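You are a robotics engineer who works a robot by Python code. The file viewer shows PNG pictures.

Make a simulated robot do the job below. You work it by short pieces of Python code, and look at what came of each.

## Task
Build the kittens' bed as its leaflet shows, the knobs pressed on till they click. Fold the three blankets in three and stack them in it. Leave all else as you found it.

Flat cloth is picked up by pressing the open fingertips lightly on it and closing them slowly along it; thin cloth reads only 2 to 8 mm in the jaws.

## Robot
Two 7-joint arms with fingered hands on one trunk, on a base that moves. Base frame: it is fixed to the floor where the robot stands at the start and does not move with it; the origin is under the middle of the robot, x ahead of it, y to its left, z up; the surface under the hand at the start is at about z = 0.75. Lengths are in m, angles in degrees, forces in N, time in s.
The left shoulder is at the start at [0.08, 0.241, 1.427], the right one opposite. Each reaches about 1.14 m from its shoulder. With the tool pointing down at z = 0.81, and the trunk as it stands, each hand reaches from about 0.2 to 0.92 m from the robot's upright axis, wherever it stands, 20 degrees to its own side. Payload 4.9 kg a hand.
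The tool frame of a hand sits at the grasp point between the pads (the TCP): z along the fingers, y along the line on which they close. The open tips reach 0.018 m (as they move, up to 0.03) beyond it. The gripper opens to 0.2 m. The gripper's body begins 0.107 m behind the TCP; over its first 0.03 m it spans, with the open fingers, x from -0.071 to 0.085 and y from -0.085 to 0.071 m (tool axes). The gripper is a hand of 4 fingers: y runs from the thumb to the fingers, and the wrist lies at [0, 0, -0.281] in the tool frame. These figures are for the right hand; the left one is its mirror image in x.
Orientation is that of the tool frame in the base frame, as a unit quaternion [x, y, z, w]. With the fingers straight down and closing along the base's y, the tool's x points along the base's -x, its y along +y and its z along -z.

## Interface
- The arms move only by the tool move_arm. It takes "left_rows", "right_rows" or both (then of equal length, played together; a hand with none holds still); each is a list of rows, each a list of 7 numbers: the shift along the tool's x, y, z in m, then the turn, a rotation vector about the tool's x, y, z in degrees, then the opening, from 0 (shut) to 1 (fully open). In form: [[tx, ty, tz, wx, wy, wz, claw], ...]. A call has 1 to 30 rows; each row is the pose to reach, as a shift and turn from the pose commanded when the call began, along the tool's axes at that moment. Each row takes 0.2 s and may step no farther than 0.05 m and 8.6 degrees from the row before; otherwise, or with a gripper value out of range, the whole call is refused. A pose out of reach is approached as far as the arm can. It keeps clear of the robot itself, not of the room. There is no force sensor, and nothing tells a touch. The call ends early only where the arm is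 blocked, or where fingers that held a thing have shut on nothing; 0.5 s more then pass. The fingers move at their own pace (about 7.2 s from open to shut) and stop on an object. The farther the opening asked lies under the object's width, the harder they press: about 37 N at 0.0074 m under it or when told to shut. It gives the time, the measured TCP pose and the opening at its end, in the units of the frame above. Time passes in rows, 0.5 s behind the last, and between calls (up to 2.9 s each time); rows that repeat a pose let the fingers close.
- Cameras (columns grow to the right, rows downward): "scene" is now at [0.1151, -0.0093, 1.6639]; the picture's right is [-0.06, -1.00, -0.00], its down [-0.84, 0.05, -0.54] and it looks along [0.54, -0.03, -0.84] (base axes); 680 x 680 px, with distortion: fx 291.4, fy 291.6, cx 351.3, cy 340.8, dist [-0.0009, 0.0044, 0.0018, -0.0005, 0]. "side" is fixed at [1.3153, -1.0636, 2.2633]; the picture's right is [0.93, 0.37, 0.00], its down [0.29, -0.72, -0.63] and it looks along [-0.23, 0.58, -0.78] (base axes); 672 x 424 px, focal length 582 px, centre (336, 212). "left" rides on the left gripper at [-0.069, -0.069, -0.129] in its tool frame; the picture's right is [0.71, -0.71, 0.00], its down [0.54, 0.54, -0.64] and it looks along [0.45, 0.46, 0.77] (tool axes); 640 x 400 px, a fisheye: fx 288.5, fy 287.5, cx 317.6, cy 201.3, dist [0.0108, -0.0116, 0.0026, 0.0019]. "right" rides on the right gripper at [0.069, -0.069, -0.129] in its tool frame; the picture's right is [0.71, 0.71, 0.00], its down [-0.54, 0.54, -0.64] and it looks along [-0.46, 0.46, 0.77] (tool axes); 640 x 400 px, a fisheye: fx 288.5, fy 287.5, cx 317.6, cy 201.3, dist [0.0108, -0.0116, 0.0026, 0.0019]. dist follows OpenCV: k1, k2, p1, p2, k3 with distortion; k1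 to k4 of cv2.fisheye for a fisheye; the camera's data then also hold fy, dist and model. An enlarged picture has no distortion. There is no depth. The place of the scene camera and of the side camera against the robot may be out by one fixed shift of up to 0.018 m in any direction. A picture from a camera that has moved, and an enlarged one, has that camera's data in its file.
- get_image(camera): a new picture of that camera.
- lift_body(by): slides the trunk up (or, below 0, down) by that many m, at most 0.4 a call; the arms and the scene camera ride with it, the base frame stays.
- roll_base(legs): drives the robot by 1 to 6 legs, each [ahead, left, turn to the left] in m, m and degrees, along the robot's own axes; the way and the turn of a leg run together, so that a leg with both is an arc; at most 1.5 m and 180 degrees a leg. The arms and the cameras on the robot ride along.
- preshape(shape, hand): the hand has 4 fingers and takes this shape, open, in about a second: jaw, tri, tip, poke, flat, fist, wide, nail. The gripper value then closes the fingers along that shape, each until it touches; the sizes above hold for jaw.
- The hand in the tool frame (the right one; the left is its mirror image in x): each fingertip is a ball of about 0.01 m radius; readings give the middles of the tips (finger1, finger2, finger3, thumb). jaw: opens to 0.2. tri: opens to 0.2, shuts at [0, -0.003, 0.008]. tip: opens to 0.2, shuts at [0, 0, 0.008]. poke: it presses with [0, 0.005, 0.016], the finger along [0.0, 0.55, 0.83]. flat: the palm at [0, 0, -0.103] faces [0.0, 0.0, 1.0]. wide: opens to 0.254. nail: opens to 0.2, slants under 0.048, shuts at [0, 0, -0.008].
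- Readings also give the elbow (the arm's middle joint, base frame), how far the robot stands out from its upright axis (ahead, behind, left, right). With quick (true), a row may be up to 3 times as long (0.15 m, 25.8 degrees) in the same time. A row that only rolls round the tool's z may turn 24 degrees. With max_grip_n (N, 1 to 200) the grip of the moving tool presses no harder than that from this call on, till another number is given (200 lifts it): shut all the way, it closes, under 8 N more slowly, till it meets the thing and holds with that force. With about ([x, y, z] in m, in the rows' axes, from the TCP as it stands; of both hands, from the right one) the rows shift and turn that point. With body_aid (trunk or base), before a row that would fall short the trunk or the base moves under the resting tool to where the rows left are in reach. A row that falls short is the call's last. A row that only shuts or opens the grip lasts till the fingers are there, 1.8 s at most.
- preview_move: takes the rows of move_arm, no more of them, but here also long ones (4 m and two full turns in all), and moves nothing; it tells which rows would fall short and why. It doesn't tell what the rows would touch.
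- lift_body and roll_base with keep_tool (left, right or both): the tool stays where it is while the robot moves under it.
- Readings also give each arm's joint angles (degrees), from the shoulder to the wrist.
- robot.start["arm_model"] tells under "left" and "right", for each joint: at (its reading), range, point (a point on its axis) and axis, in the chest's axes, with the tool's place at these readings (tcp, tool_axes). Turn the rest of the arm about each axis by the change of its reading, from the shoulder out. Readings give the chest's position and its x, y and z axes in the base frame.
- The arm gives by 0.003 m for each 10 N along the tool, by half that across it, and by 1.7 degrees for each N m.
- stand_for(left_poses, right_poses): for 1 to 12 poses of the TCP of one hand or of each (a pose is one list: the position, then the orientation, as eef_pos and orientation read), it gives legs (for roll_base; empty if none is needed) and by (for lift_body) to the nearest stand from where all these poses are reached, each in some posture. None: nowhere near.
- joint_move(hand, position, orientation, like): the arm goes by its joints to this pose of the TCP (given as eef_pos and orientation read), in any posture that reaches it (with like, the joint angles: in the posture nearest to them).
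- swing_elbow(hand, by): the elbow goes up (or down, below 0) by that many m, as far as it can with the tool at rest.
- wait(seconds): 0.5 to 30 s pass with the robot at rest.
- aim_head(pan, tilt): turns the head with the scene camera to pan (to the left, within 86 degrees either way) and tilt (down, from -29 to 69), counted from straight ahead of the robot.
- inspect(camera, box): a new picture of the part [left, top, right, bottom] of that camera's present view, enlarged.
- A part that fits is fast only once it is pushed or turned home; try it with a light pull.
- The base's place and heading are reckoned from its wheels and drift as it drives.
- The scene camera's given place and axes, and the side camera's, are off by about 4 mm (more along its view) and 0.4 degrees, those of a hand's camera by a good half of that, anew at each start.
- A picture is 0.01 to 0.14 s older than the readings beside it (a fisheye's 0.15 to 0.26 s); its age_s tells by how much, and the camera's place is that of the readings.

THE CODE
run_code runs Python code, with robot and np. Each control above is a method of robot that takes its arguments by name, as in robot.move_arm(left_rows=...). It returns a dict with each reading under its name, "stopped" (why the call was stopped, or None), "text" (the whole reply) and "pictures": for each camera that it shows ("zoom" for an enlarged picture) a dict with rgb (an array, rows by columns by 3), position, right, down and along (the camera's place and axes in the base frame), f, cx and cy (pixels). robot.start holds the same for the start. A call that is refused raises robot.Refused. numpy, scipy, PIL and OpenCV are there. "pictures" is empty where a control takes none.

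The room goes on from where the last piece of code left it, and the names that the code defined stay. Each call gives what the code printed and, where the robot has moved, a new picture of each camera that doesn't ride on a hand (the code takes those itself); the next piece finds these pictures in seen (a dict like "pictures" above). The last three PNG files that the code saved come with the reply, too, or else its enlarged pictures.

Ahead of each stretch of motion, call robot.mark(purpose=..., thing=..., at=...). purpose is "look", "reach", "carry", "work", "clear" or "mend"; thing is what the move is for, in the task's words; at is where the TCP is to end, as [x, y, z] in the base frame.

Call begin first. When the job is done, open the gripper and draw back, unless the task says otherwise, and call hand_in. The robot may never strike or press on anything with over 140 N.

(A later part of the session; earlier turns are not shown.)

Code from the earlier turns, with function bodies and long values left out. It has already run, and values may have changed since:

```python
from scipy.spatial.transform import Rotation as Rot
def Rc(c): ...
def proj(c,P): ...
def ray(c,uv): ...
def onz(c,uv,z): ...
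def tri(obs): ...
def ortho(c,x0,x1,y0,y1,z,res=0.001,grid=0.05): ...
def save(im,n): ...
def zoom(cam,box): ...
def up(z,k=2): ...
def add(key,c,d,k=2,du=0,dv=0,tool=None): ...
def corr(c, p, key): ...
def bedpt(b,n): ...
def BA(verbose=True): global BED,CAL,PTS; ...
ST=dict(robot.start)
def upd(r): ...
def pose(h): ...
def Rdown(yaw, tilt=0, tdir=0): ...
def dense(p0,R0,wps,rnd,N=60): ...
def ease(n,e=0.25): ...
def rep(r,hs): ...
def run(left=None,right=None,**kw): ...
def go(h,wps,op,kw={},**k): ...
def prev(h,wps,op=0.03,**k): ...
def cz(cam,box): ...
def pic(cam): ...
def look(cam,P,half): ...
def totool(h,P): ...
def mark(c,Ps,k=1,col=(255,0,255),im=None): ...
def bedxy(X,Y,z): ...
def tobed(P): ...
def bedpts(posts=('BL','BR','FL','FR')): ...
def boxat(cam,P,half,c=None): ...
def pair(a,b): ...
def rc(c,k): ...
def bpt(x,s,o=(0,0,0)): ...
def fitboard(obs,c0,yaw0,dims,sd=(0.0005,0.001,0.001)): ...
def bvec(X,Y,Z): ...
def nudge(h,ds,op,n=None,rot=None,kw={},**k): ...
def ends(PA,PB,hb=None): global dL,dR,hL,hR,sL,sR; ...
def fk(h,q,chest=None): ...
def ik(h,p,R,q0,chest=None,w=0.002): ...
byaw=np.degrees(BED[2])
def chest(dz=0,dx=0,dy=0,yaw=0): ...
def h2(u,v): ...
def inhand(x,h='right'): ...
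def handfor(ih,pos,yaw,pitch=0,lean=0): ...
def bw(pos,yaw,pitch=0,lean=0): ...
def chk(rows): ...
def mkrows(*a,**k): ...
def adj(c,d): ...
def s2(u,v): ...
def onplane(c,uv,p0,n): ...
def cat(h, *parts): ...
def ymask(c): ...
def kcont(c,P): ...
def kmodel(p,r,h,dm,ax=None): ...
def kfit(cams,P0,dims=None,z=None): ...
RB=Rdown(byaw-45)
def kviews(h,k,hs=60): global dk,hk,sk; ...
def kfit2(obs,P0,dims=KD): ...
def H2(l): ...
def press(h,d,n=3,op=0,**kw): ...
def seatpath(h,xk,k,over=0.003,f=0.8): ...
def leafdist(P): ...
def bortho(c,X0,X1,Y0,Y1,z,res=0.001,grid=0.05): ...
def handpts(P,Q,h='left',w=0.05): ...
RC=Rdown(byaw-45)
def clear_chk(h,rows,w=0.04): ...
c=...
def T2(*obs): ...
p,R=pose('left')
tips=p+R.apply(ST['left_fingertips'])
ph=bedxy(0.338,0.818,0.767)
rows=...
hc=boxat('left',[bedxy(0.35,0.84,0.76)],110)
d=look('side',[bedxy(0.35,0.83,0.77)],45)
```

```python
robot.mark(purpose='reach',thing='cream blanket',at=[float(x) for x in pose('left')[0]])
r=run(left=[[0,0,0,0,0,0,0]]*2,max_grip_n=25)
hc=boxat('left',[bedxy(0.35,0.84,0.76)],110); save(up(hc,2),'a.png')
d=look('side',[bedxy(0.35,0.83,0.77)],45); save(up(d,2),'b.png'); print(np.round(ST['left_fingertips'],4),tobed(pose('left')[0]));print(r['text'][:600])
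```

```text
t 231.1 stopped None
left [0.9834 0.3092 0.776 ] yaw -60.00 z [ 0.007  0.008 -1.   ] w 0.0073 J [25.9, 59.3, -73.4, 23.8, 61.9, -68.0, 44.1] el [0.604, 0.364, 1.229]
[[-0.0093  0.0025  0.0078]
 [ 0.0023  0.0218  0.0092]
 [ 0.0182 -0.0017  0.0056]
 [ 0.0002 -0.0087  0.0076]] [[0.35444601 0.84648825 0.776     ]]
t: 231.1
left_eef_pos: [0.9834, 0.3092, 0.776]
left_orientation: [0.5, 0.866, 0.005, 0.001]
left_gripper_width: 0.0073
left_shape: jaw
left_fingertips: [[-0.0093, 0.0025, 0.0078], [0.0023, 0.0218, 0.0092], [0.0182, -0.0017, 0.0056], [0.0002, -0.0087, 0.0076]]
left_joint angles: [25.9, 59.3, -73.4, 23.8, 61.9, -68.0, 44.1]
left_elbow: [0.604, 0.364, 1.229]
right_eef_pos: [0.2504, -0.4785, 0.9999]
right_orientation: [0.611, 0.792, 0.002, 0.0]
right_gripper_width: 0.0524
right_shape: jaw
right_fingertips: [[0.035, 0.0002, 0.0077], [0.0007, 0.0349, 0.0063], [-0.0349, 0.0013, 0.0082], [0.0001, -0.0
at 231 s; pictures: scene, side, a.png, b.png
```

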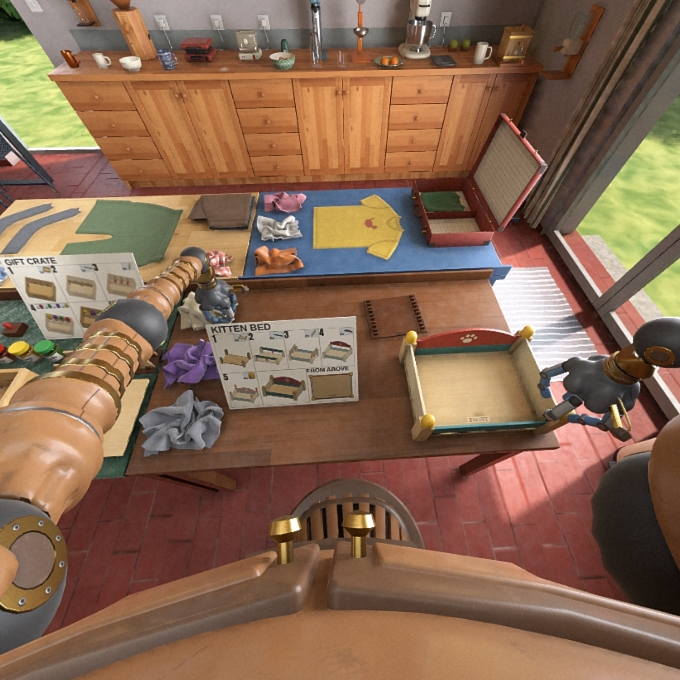

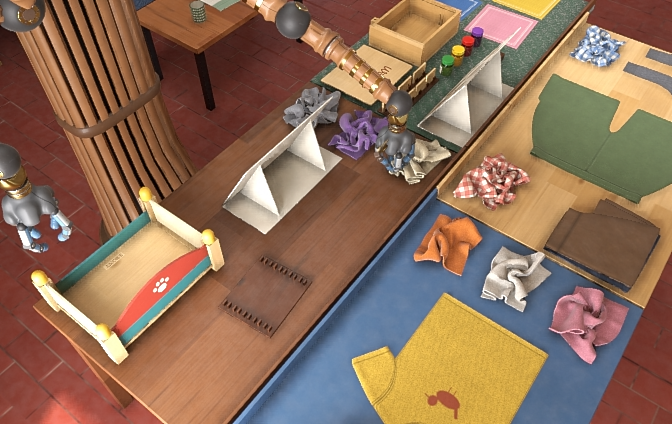

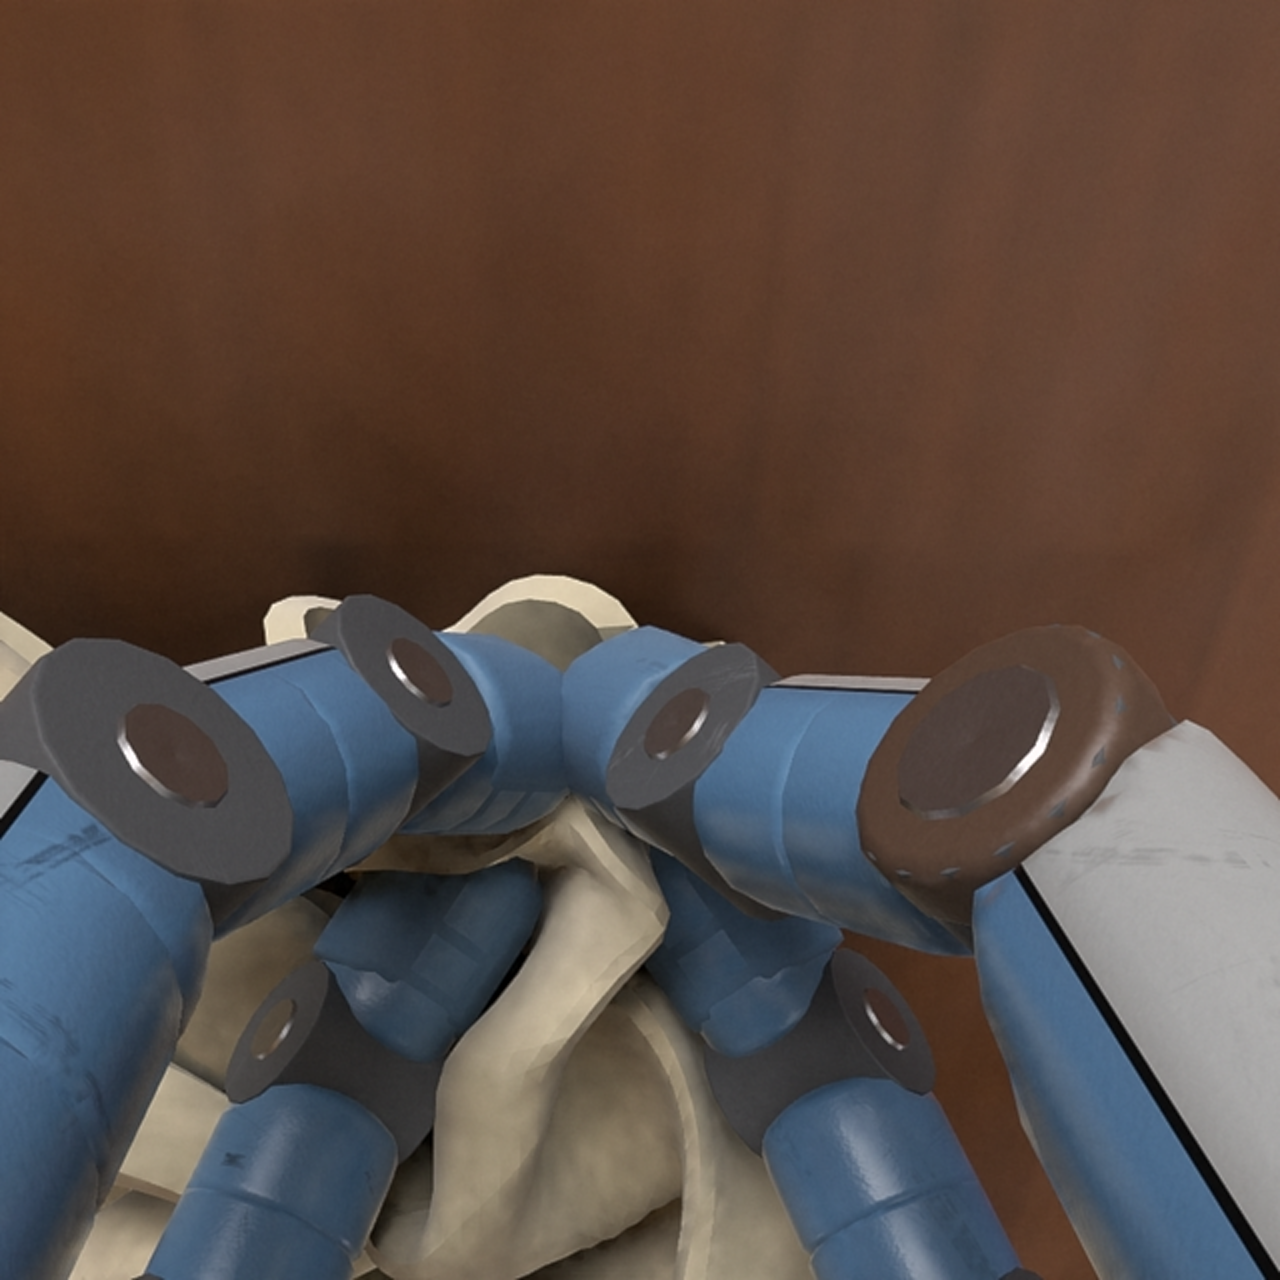

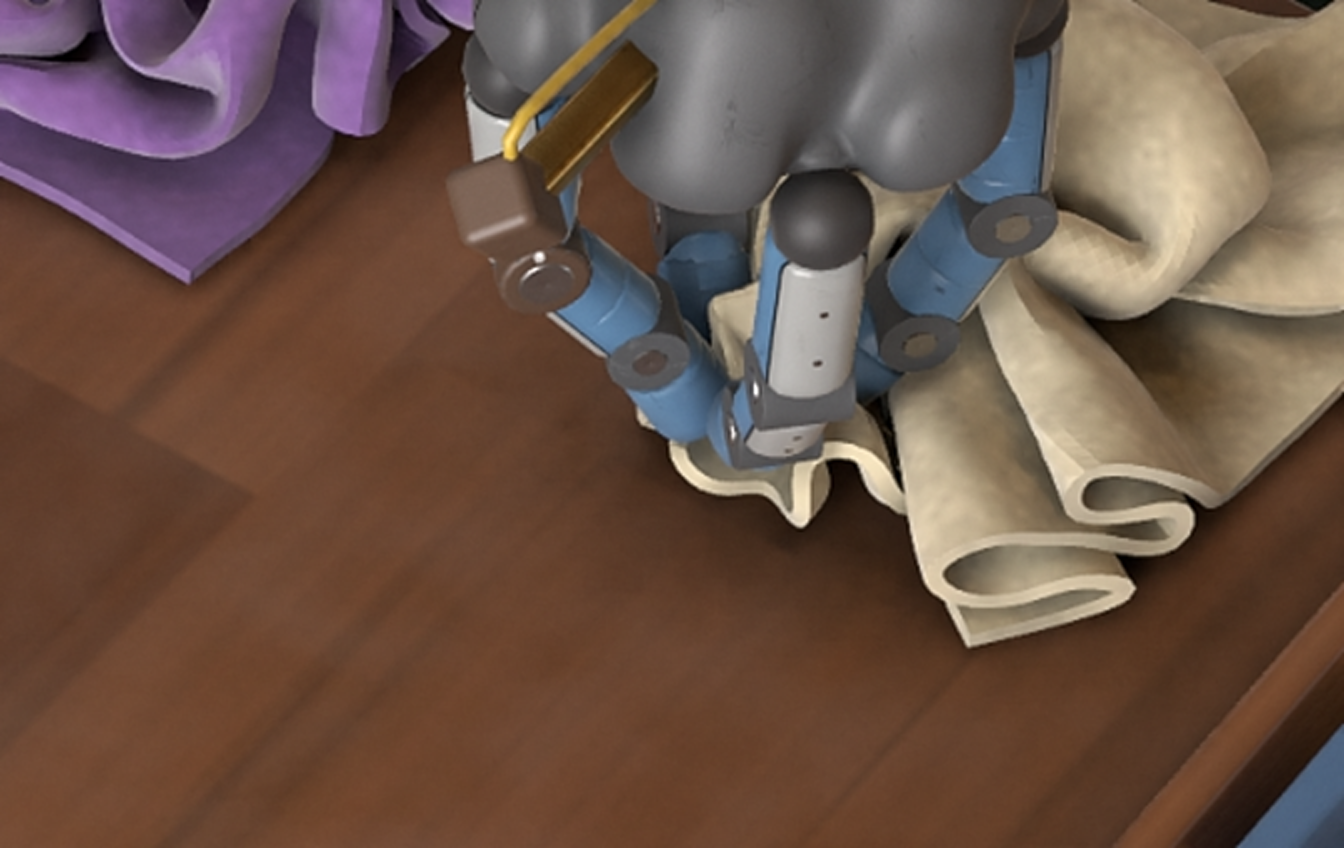

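```python
p,R=pose('left')
def Rb(yaw,tilt=0,tdir=0): return Rdown(byaw+yaw,tilt,byaw+tdir)
wps=[(bedxy(0.352,0.84,0.90),RC),(bedxy(0.345,0.76,1.12),Rb(-50,20,-10)),(bedxy(0.32,0.50,1.45),Rb(-60,65,-25))]
rows=mkrows('left',wps,0,n=26,rnd=0.08);chk(rows);clear_chk('left',rows,0.01)
t=robot.preview_move(left_rows=rows)['text'];print(t)
if t.startswith('every'):
    robot.mark(purpose='carry',thing='cream blanket',at=[float(x) for x in wps[-1][0]])
    r=run(left=rows)
    s=look('scene',[bedxy(0.32,0.5,1.15)],130); save(up(s,2),'a.png'); d=look('side',[bedxy(0.32,0.5,1.15)],210); save(up(d,2),'b.png')
```

```text
step 0.04 4.4
leaf: hand 0.125 forearm 0.139 ik 0.0 [ 39.  70. -57. 120.  43. -78.  92.]
every row is in reach
left fingertips at the last pose, as now bent (base frame): [[0.866, -0.021, 1.457], [0.882, -0.005, 1.458], [0.865, -0.003, 1.434], [0.859, -0.02, 1.443]]
t 237.3 stopped None
left [ 0.8592 -0.0114  1.4507] yaw -56.70 z [ 0.689 -0.587 -0.425] w 0.007 J [40.6, 70.7, -56.8, 121.0, 44.2, -77.8, 93.1] el [0.616, 0.4831, 1.319]
at 239 s; pictures: scene, side, a.png, b.png
```

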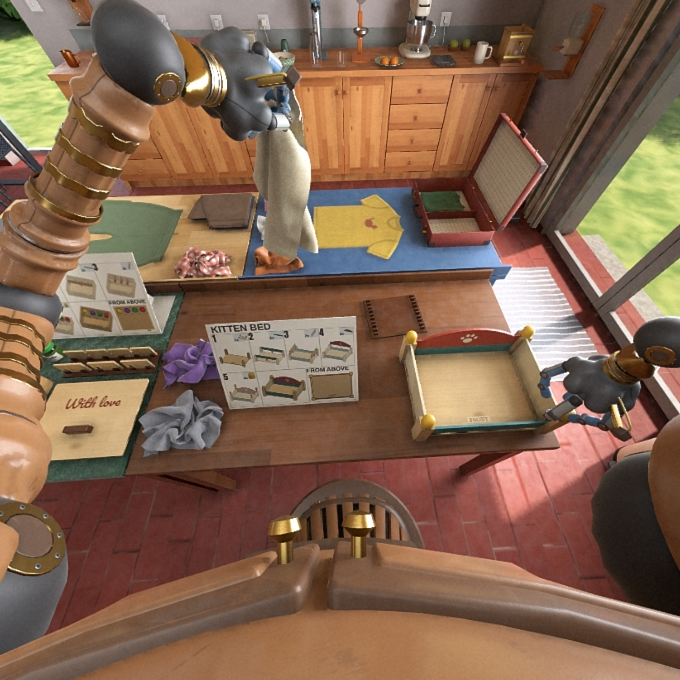

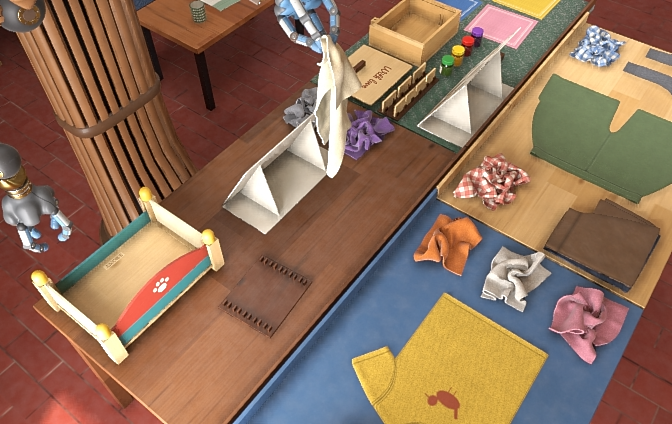

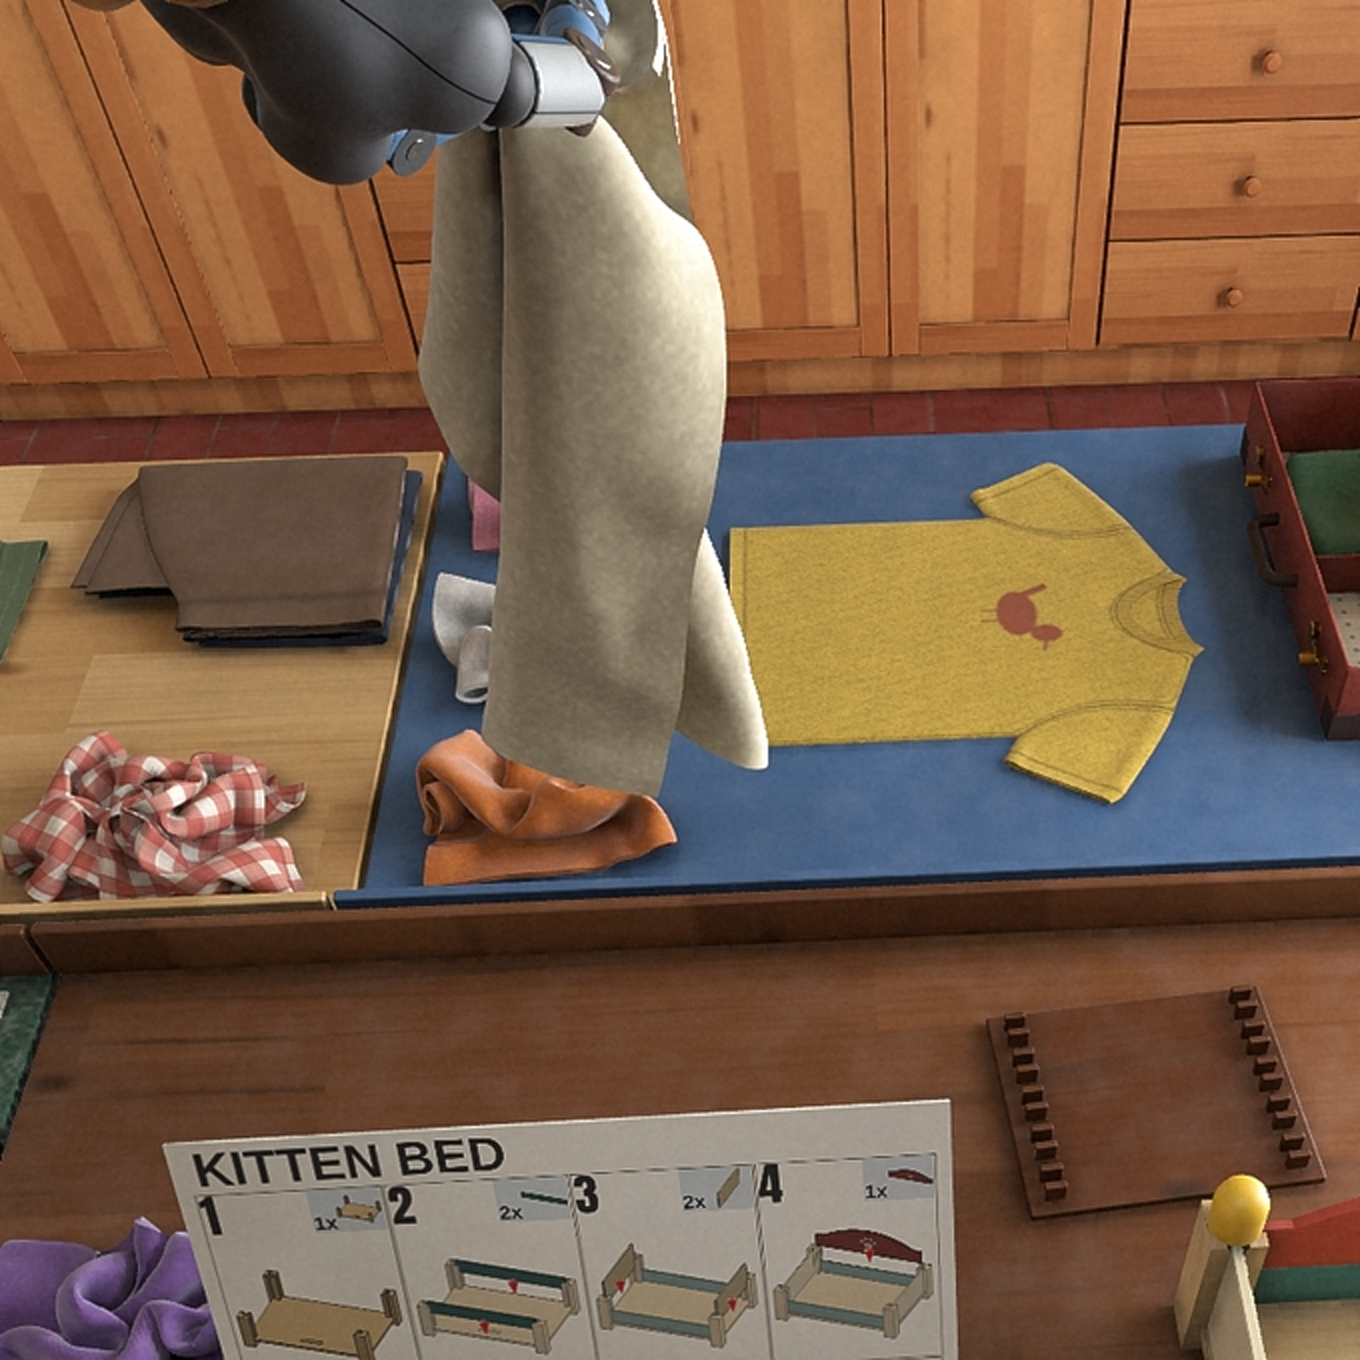

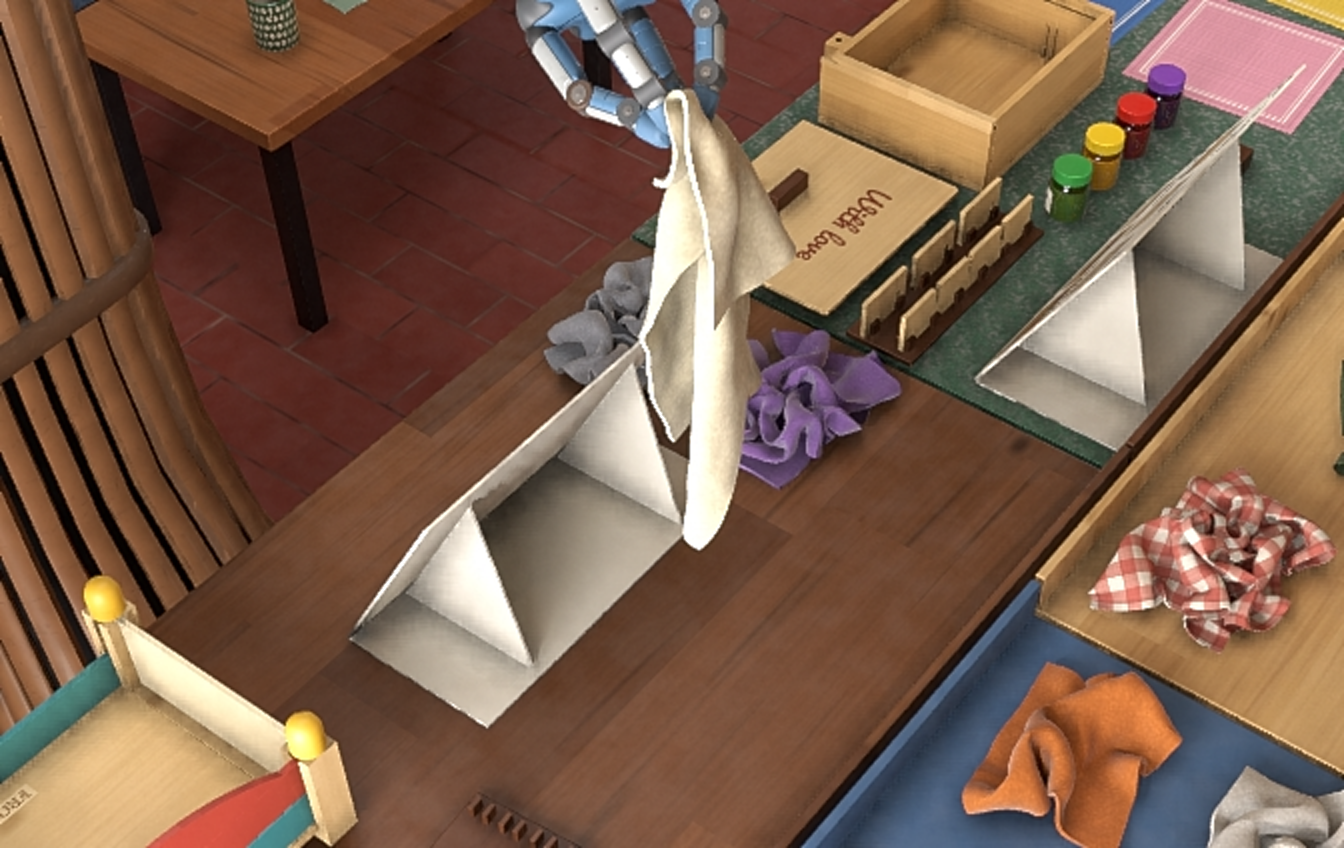

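```python
s=cz('scene',[170,40,400,270]); save(up(s,2),'a.png'); d=cz('side',[210,25,464,185]); save(up(d,2),'b.png')
c=pic('left'); save(up(c,2),'c.png')
```

```text
at 241 s; pictures: a.png, b.png, c.png
```

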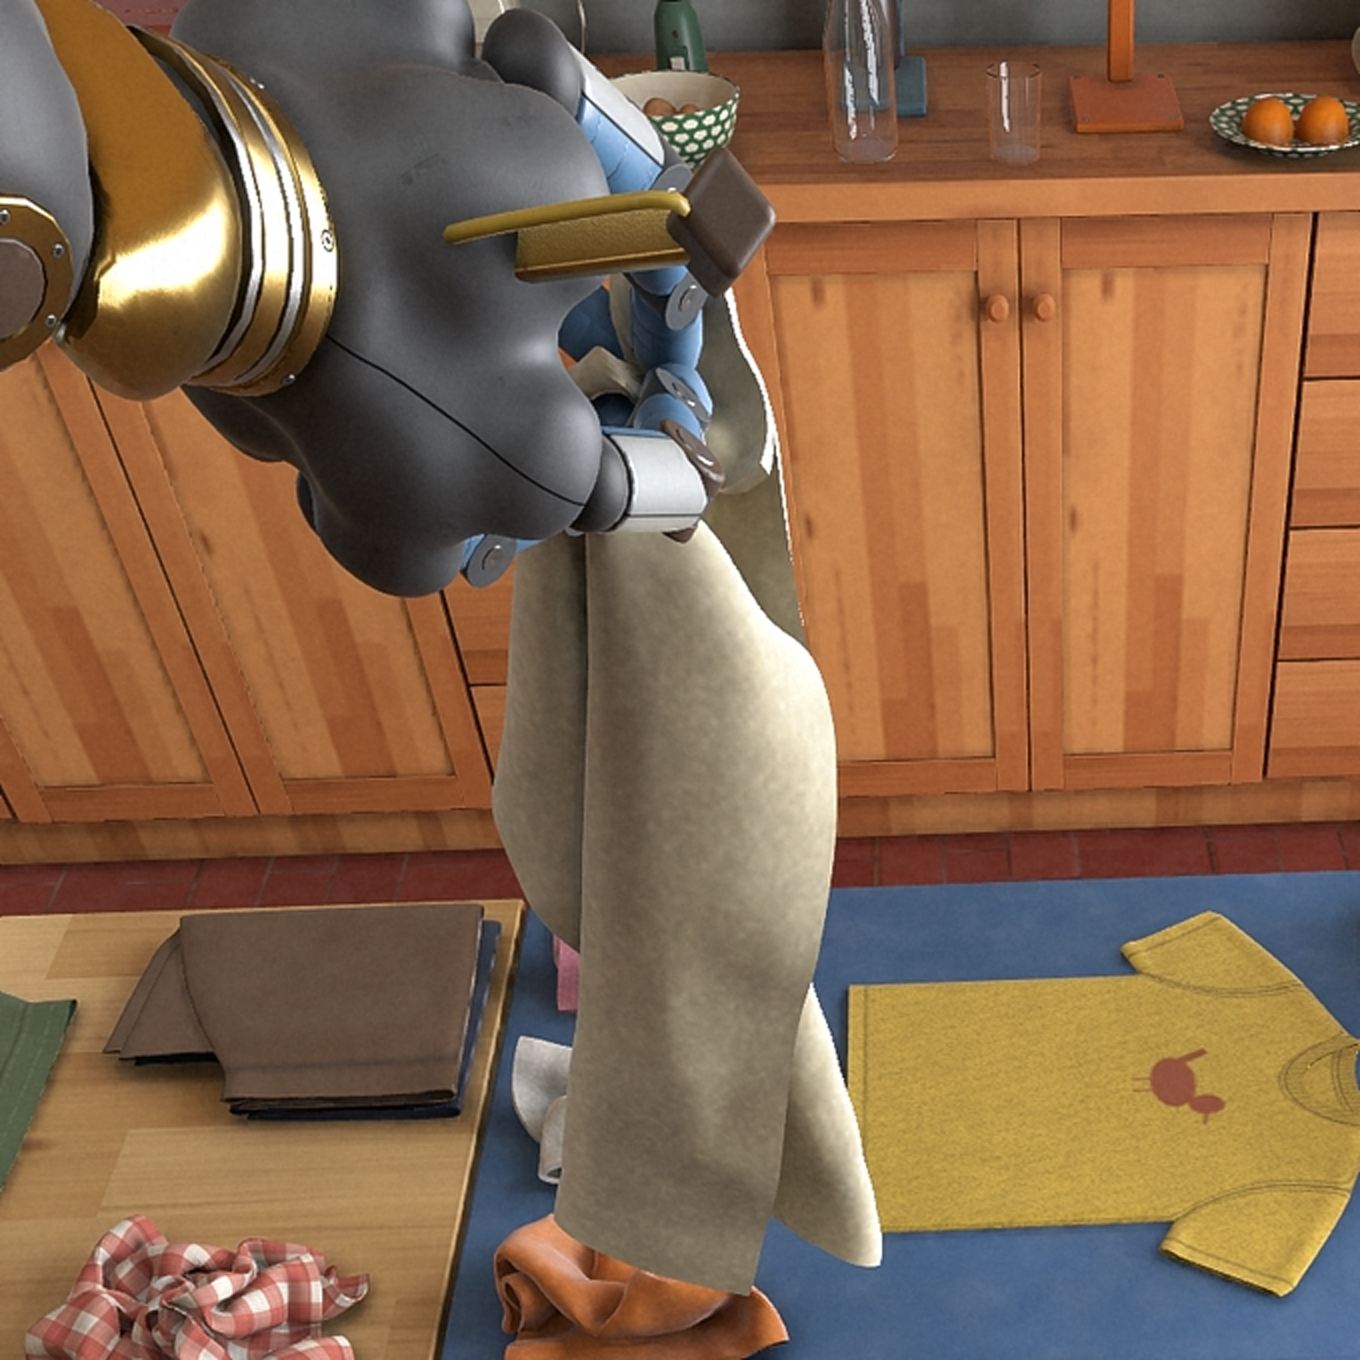

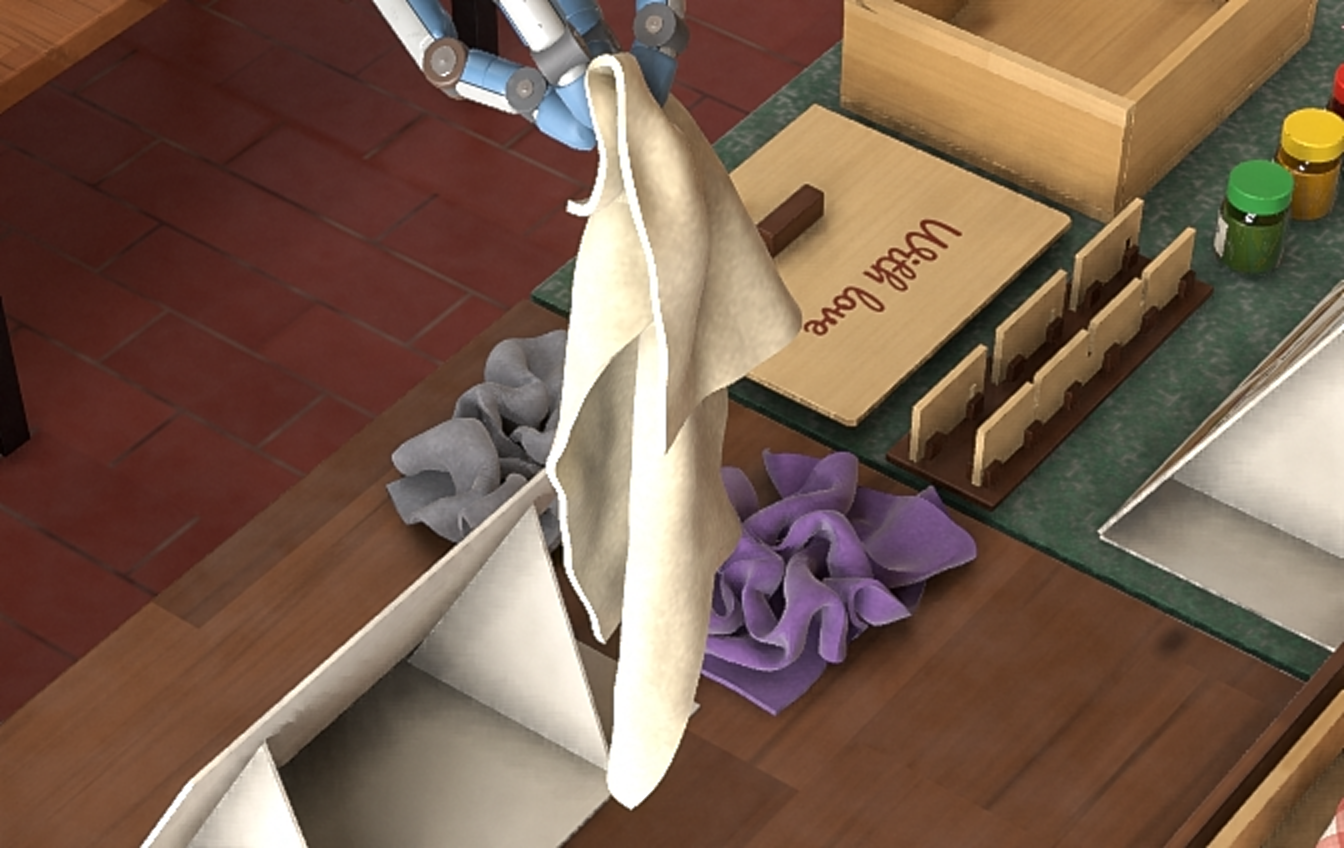

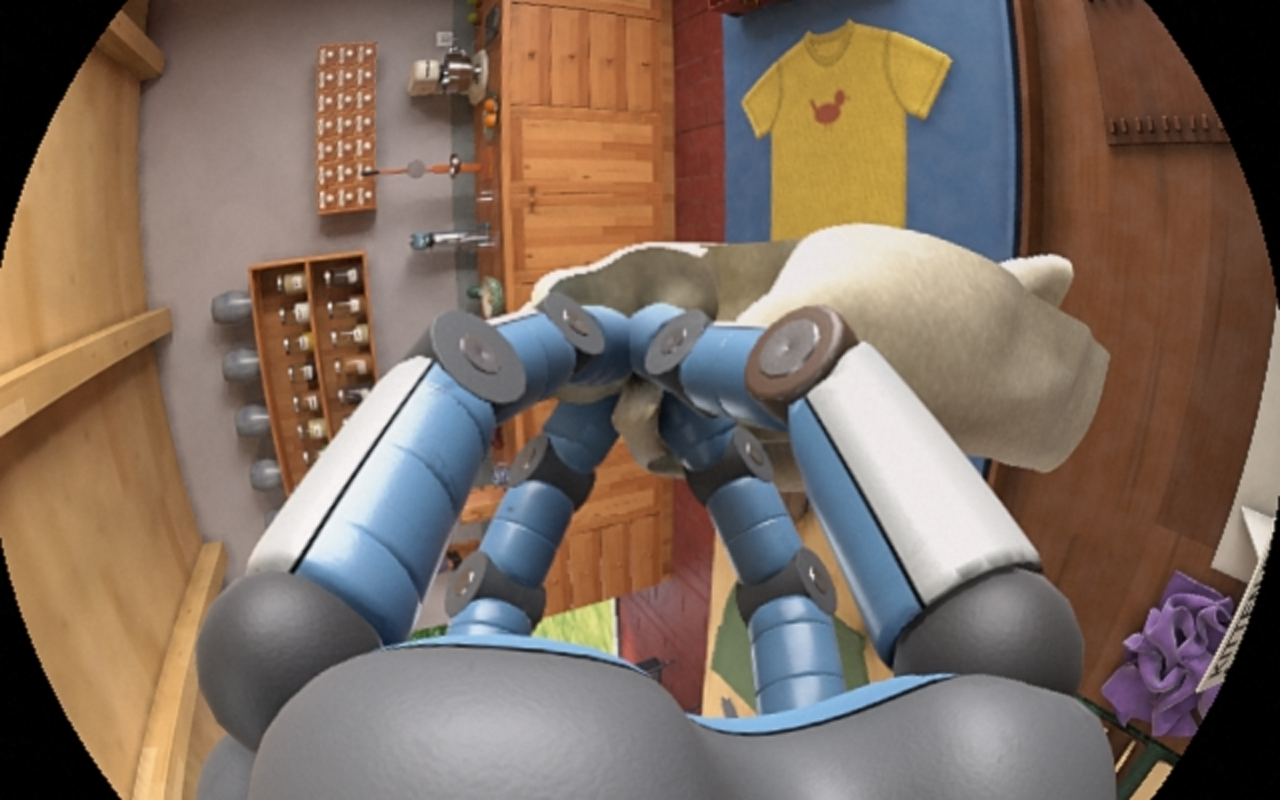

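```python
G=pose('left')[0]
for name,obs in {'near flap':((s,(752,1295)),(d,(604,640)),(c,(1108,358))),'lowest':((s,(875,1266)),(d,(632,806)),(c,(1072,268))),'C1':((s,(767,470)),(d,(570,206)),(c,(705,250)))}.items():
    print(name);P=T2(*obs);print('  dist from grip',np.linalg.norm(P-G).round(3))
for z in [1.15,1.2,1.25]: print(z,tobed(onz(d,h2(667,450),z)).round(3),tobed(onz(d,h2(800,325),z)).round(3))
```

```text
near flap
[[0.3007 0.5301 1.0883]] [array([-4., -5.]), array([-0.,  3.]), array([ 2., -0.])]
  dist from grip 0.364
lowest
[[0.3593 0.4733 1.0478]] [array([-2.,  2.]), array([-5., -0.]), array([-4., -0.])]
  dist from grip 0.406
C1
[[0.3325 0.4724 1.4186]] [array([ 1., -9.]), array([-1.,  2.]), array([5., 4.])]
  dist from grip 0.047
1.15 [[0.277 0.617 1.15 ]] [[0.273 0.745 1.15 ]]
1.2 [[0.311 0.571 1.2  ]] [[0.308 0.693 1.2  ]]
1.25 [[0.346 0.526 1.25 ]] [[0.342 0.642 1.25 ]]
at 241 s; pictures: none, as the robot has not moved
```

```python
def hv(head,pitch):
    a,b=np.radians(byaw+head),np.radians(pitch); return np.array([np.cos(a)*np.cos(b),np.sin(a)*np.cos(b),np.sin(b)])
def Rh(h,head,pitch,roll):
    # fingers point to bed heading/pitch; roll 0: camera on top (for pitch -90: toward heading), 90: camera on the right side seen along the fingers
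    a=hv(head,pitch); u=hv(head,pitch+90); r_=np.cross(a,u); cd=np.cos(np.radians(roll))*u+np.sin(np.radians(roll))*r_
    t=np.array([1,-1,0])/2**.5 if h=='right' else np.array([-1,-1,0])/2**.5
    z=np.array([0,0,1.]); A=np.stack([t,np.cross(z,t),z],1); B=np.stack([cd,np.cross(a,cd),a],1); return Rot.from_matrix(B@A.T)
def iks(h,P,R,q0=None,ch=None):
    q,e=ik(h,P,R,ST[h+'_joint angles'] if q0 is None else q0,ch); pts=fk(h,q,ch)[2]
    print(q,e,'el',tobed(pts[3])[0].round(2),'wr',tobed(pts[5])[0].round(2)); return q
print(tobed(pose('right')[0]),(Rh('right',0,-90,180)*RB.inv()).magnitude())
for roll in [0,90,180,-90]:
    print('roll',roll)
    for q0 in ([30,40,-40,100,60,0,0],[30,40,-40,100,-60,60,0],[40,60,-70,100,60,-60,0]):
        iks('right',bedxy(0.05,0.38,1.24),Rh('right',45,35,roll),q0)
print('hang')
for roll in [0,90,180,-90]:
    iks('right',bedxy(0.0,0.2,1.35),Rh('right',45,-45,roll),[40,60,-70,100,60,-60,0])
print(proj(pic('side'),[bedxy(0.05,0.38,1.24),bedxy(0.05,0.38,1.1)]))
```

```text
[[-0.14501102 -0.10633034  0.9998    ]] 3.34942857917835e-16
roll 0
[ 23. -24. -21. 126. 116. -51.  33.] 0.0 el [-0.52  0.26  1.02] wr [-0.11  0.22  1.08]
[  42.  -28.  -32.  126.  -71.   60. -142.] 0.0 el [-0.51  0.32  1.03] wr [-0.11  0.22  1.08]
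[ 43. -28. -33. 126. 109. -60.  38.] 0.0 el [-0.51  0.32  1.04] wr [-0.11  0.22  1.08]
roll 90
[  6. -22.  -9. 126. -57.  44. -62.] 0.0 el [-0.52  0.2   1.02] wr [-0.11  0.22  1.08]
[ 34. -26. -28. 126. -68.  56. -54.] 0.0 el [-0.52  0.29  1.03] wr [-0.11  0.22  1.08]
[ 107.   35. -139.  126.   15.   27. -126.] 0.0 el [-0.44 -0.04  1.06] wr [-0.11  0.21  1.08]
roll 180
[-12. -22.   4. 126. -49.  38.  22.] 0.0 el [-0.52  0.15  1.02] wr [-0.11  0.22  1.08]
[ 25. -24. -22. 126. -65.  51.  34.] 0.0 el [-0.52  0.26  1.02] wr [-0.11  0.22  1.08]
[  97.   40. -136.  126.   33.   31.  -53.] 0.0 el [-0.4  -0.08  1.09] wr [-0.11  0.22  1.08]
roll -90
[ 32. -25. -26. 126. 113. -54. -55.] 0.0 el [-0.52  0.28  1.03] wr [-0.11  0.21  1.08]
[ 12. -23. -14. 126. -60.  46. 120.] 0.0 el [-0.53  0.22  1.02] wr [-0.12  0.22  1.08]
[ 49. -30. -36. 126. 107. -64. -51.] 0.0 el [-0.5   0.35  1.04] wr [-0.11  0.22  1.08]
hang
[ 88.  81. -64. 147.  98. -69. 149.] 1.78 el [-0.34 -0.26  1.4 ] wr [-0.12  0.05  1.56]
[  79.   66.  -55.  147.   95.  -86. -119.] 1.78 el [-0.28 -0.22  1.29] wr [-0.12  0.05  1.55]
[ 81.  69. -57. 147.  95. -83. -29.] 1.79 el [-0.29 -0.23  1.31] wr [-0.12  0.05  1.56]
[ 84.  73. -59. 147.  96. -78.  60.] 1.78 el [-0.31 -0.24  1.34] wr [-0.12  0.05  1.56]
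[[213.95069527  97.05846389]
 [221.93223163 135.54724564]]
at 241 s; pictures: none, as the robot has not moved
```

```python
C3=T2((s,(752,1295)),(d,(604,640)),(c,(1108,358)))
def edge3(ca,uv,cb,poly,lo=0.05,hi=2.5):
    # point uv (2x px) in ca lying on polyline poly (2x px) in cb
    o=np.array(ca['position']); v=ray(ca,h2(*uv)); v=np.array(v[1] if isinstance(v,tuple) else v).ravel(); v/=np.linalg.norm(v)
    ts=np.arange(lo,hi,0.0005); P=o+ts[:,None]*v; q=proj(cb,P)*2+0.5
    poly=np.array(poly,float); D=np.vstack([np.linspace(poly[i],poly[i+1],60) for i in range(len(poly)-1)])
    dd=np.linalg.norm(q[:,None]-D[None],axis=2).min(1); dd[np.isnan(dd)]=1e9; i=dd.argmin(); print(tobed(P[i])[0].round(3),dd[i].round(1)); return P[i]
longedge=[(604,640),(590,605),(568,570),(562,520),(552,470),(562,420)]
for uv in [(770,1210),(790,1080),(812,980),(833,840)]: edge3(s,uv,d,longedge,0.5,1.1)
for uv in [(690,1278),(620,1250),(560,1217)]: edge3(s,uv,c,[(1108,358),(1102,400),(1085,440),(1060,463),(1045,470)],0.7,1.1)
for uv in [(745,345),(780,460),(803,620)]: edge3(s,uv,d,[(622,70),(625,150),(645,240),(662,320),(667,450)],0.6,1.0)
```

```text
[[0.3007 0.5301 1.0883]] [array([-4., -5.]), array([-0.,  3.]), array([ 2., -0.])]
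[0.305 0.513 1.132] 0.1
[0.304 0.494 1.201] 0.4
[0.312 0.48  1.243] 0.1
[0.328 0.465 1.292] 0.2
[0.299 0.557 1.099] 0.1
[0.302 0.587 1.115] 0.0
[0.327 0.618 1.115] 0.4
[0.363 0.478 1.441] 0.2
[0.378 0.472 1.403] 0.4
[0.385 0.471 1.347] 0.5
at 241 s; pictures: none, as the robot has not moved
```

```python
p,R=pose('left'); RL=Rot.from_euler('z',-55,degrees=True)*R
wl=[(bedxy(0.29,0.27,1.50),RL)]
RR=Rh('right',35,0,-90)
wr=[(bedxy(-0.05,-0.04,1.12),Rh('right',40,-55,-110)),(bedxy(0.15,0.12,1.29),RR)]
n=20
rl=mkrows('left',wl,0,n=n,e=0.4); rr=mkrows('right',wr,0.045,n=n,rnd=0.06); chk(rl);chk(rr)
iks('left',*wl[0]); 
q=ST['right_joint angles']
for P,Q in wr: q=iks('right',P,Q,q)
t=robot.preview_move(left_rows=rl,right_rows=rr)['text'];print(t)
```

```text
step 0.02 4.5
step 0.033 6.6
[ 14.  72. -40.  87.  86. -75.  36.] 0.0 el [0.03 0.75 1.34] wr [0.25 0.53 1.62]
[ 107.  115. -122.  135.  120.  -20.  -21.] 0.0 el [-0.48 -0.22  1.62] wr [-0.17 -0.14  1.35]
[ 102.   72. -106.  133.  127.   -2.  -16.] 0.0 el [-0.44 -0.24  1.3 ] wr [-0.08 -0.04  1.29]
every row is in reach
left fingertips at the last pose, as now bent (base frame): [[0.766, -0.24, 1.505], [0.787, -0.242, 1.504], [0.78, -0.228, 1.486], [0.763, -0.234, 1.493]]
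right fingertips at the last pose, as now bent (base frame): [[0.594, -0.311, 1.314], [0.61, -0.358, 1.314], [0.611, -0.358, 1.266], [0.594, -0.311, 1.265]]
at 241 s; pictures: scene, side
```

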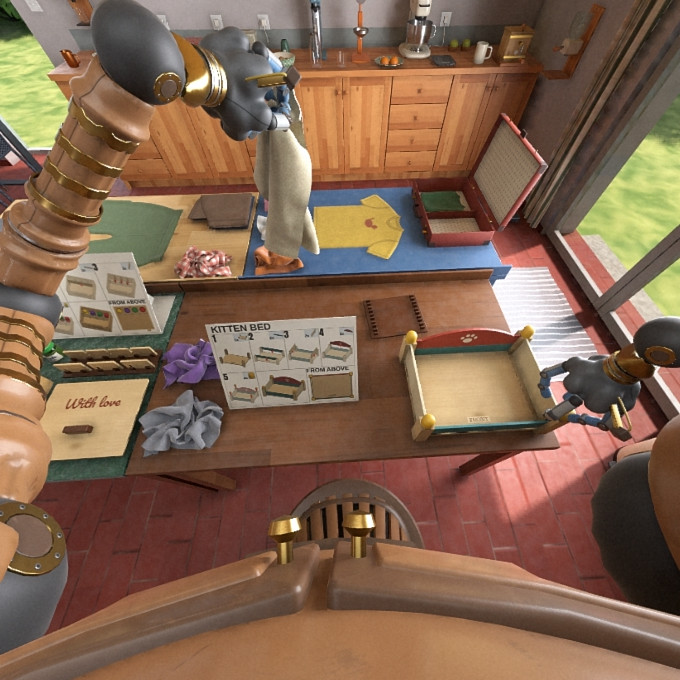

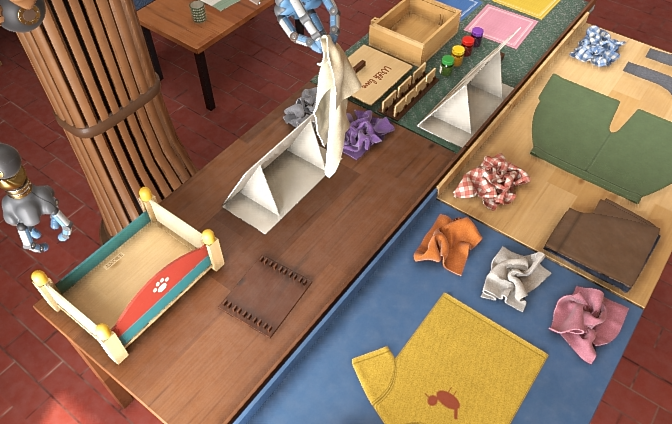

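```python
robot.mark(purpose='reach',thing='cream blanket corner',at=[float(x) for x in wr[-1][0]])
r=run(left=rl,right=rr)
```

```text
t 246.3 stopped None
left [ 0.7695 -0.2295  1.5002] yaw -111.62 z [-0.087 -0.902 -0.422] w 0.0067 J [19.4, 76.9, -49.2, 88.8, 93.7, -67.2, 36.8] el [0.656, 0.331, 1.371]
right [ 0.5953 -0.3365  1.2896] yaw -160.22 z [0.941 0.339 0.001] w 0.0451 J [102.3, 73.3, -106.7, 134.4, 149.3, -0.5, -38.1] el [-0.075, -0.529, 1.307]
at 246 s; pictures: scene, side
```

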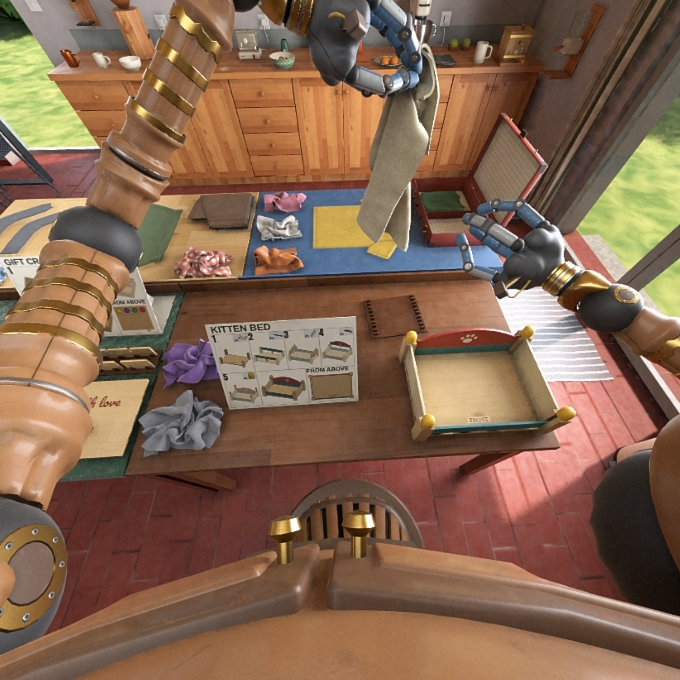

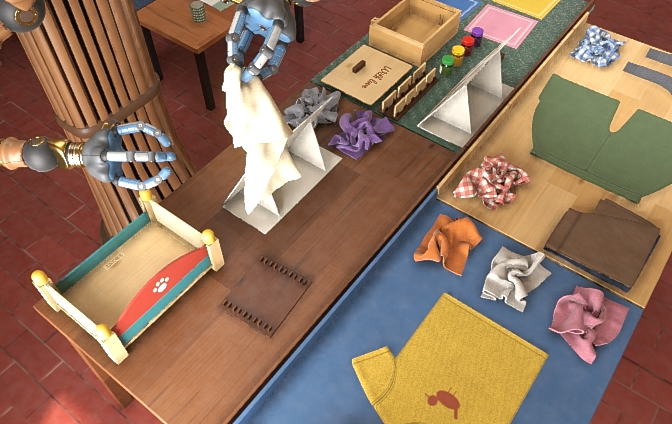

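```python
Pm=bedxy(0.3,0.27,1.27)
s=look('scene',[Pm],115); save(up(s,2),'a.png'); d=look('side',[Pm],140); save(up(d,2),'b.png')
c=pic('right'); save(up(c,2),'c.png')
```

```text
at 246 s; pictures: a.png, b.png, c.png
```

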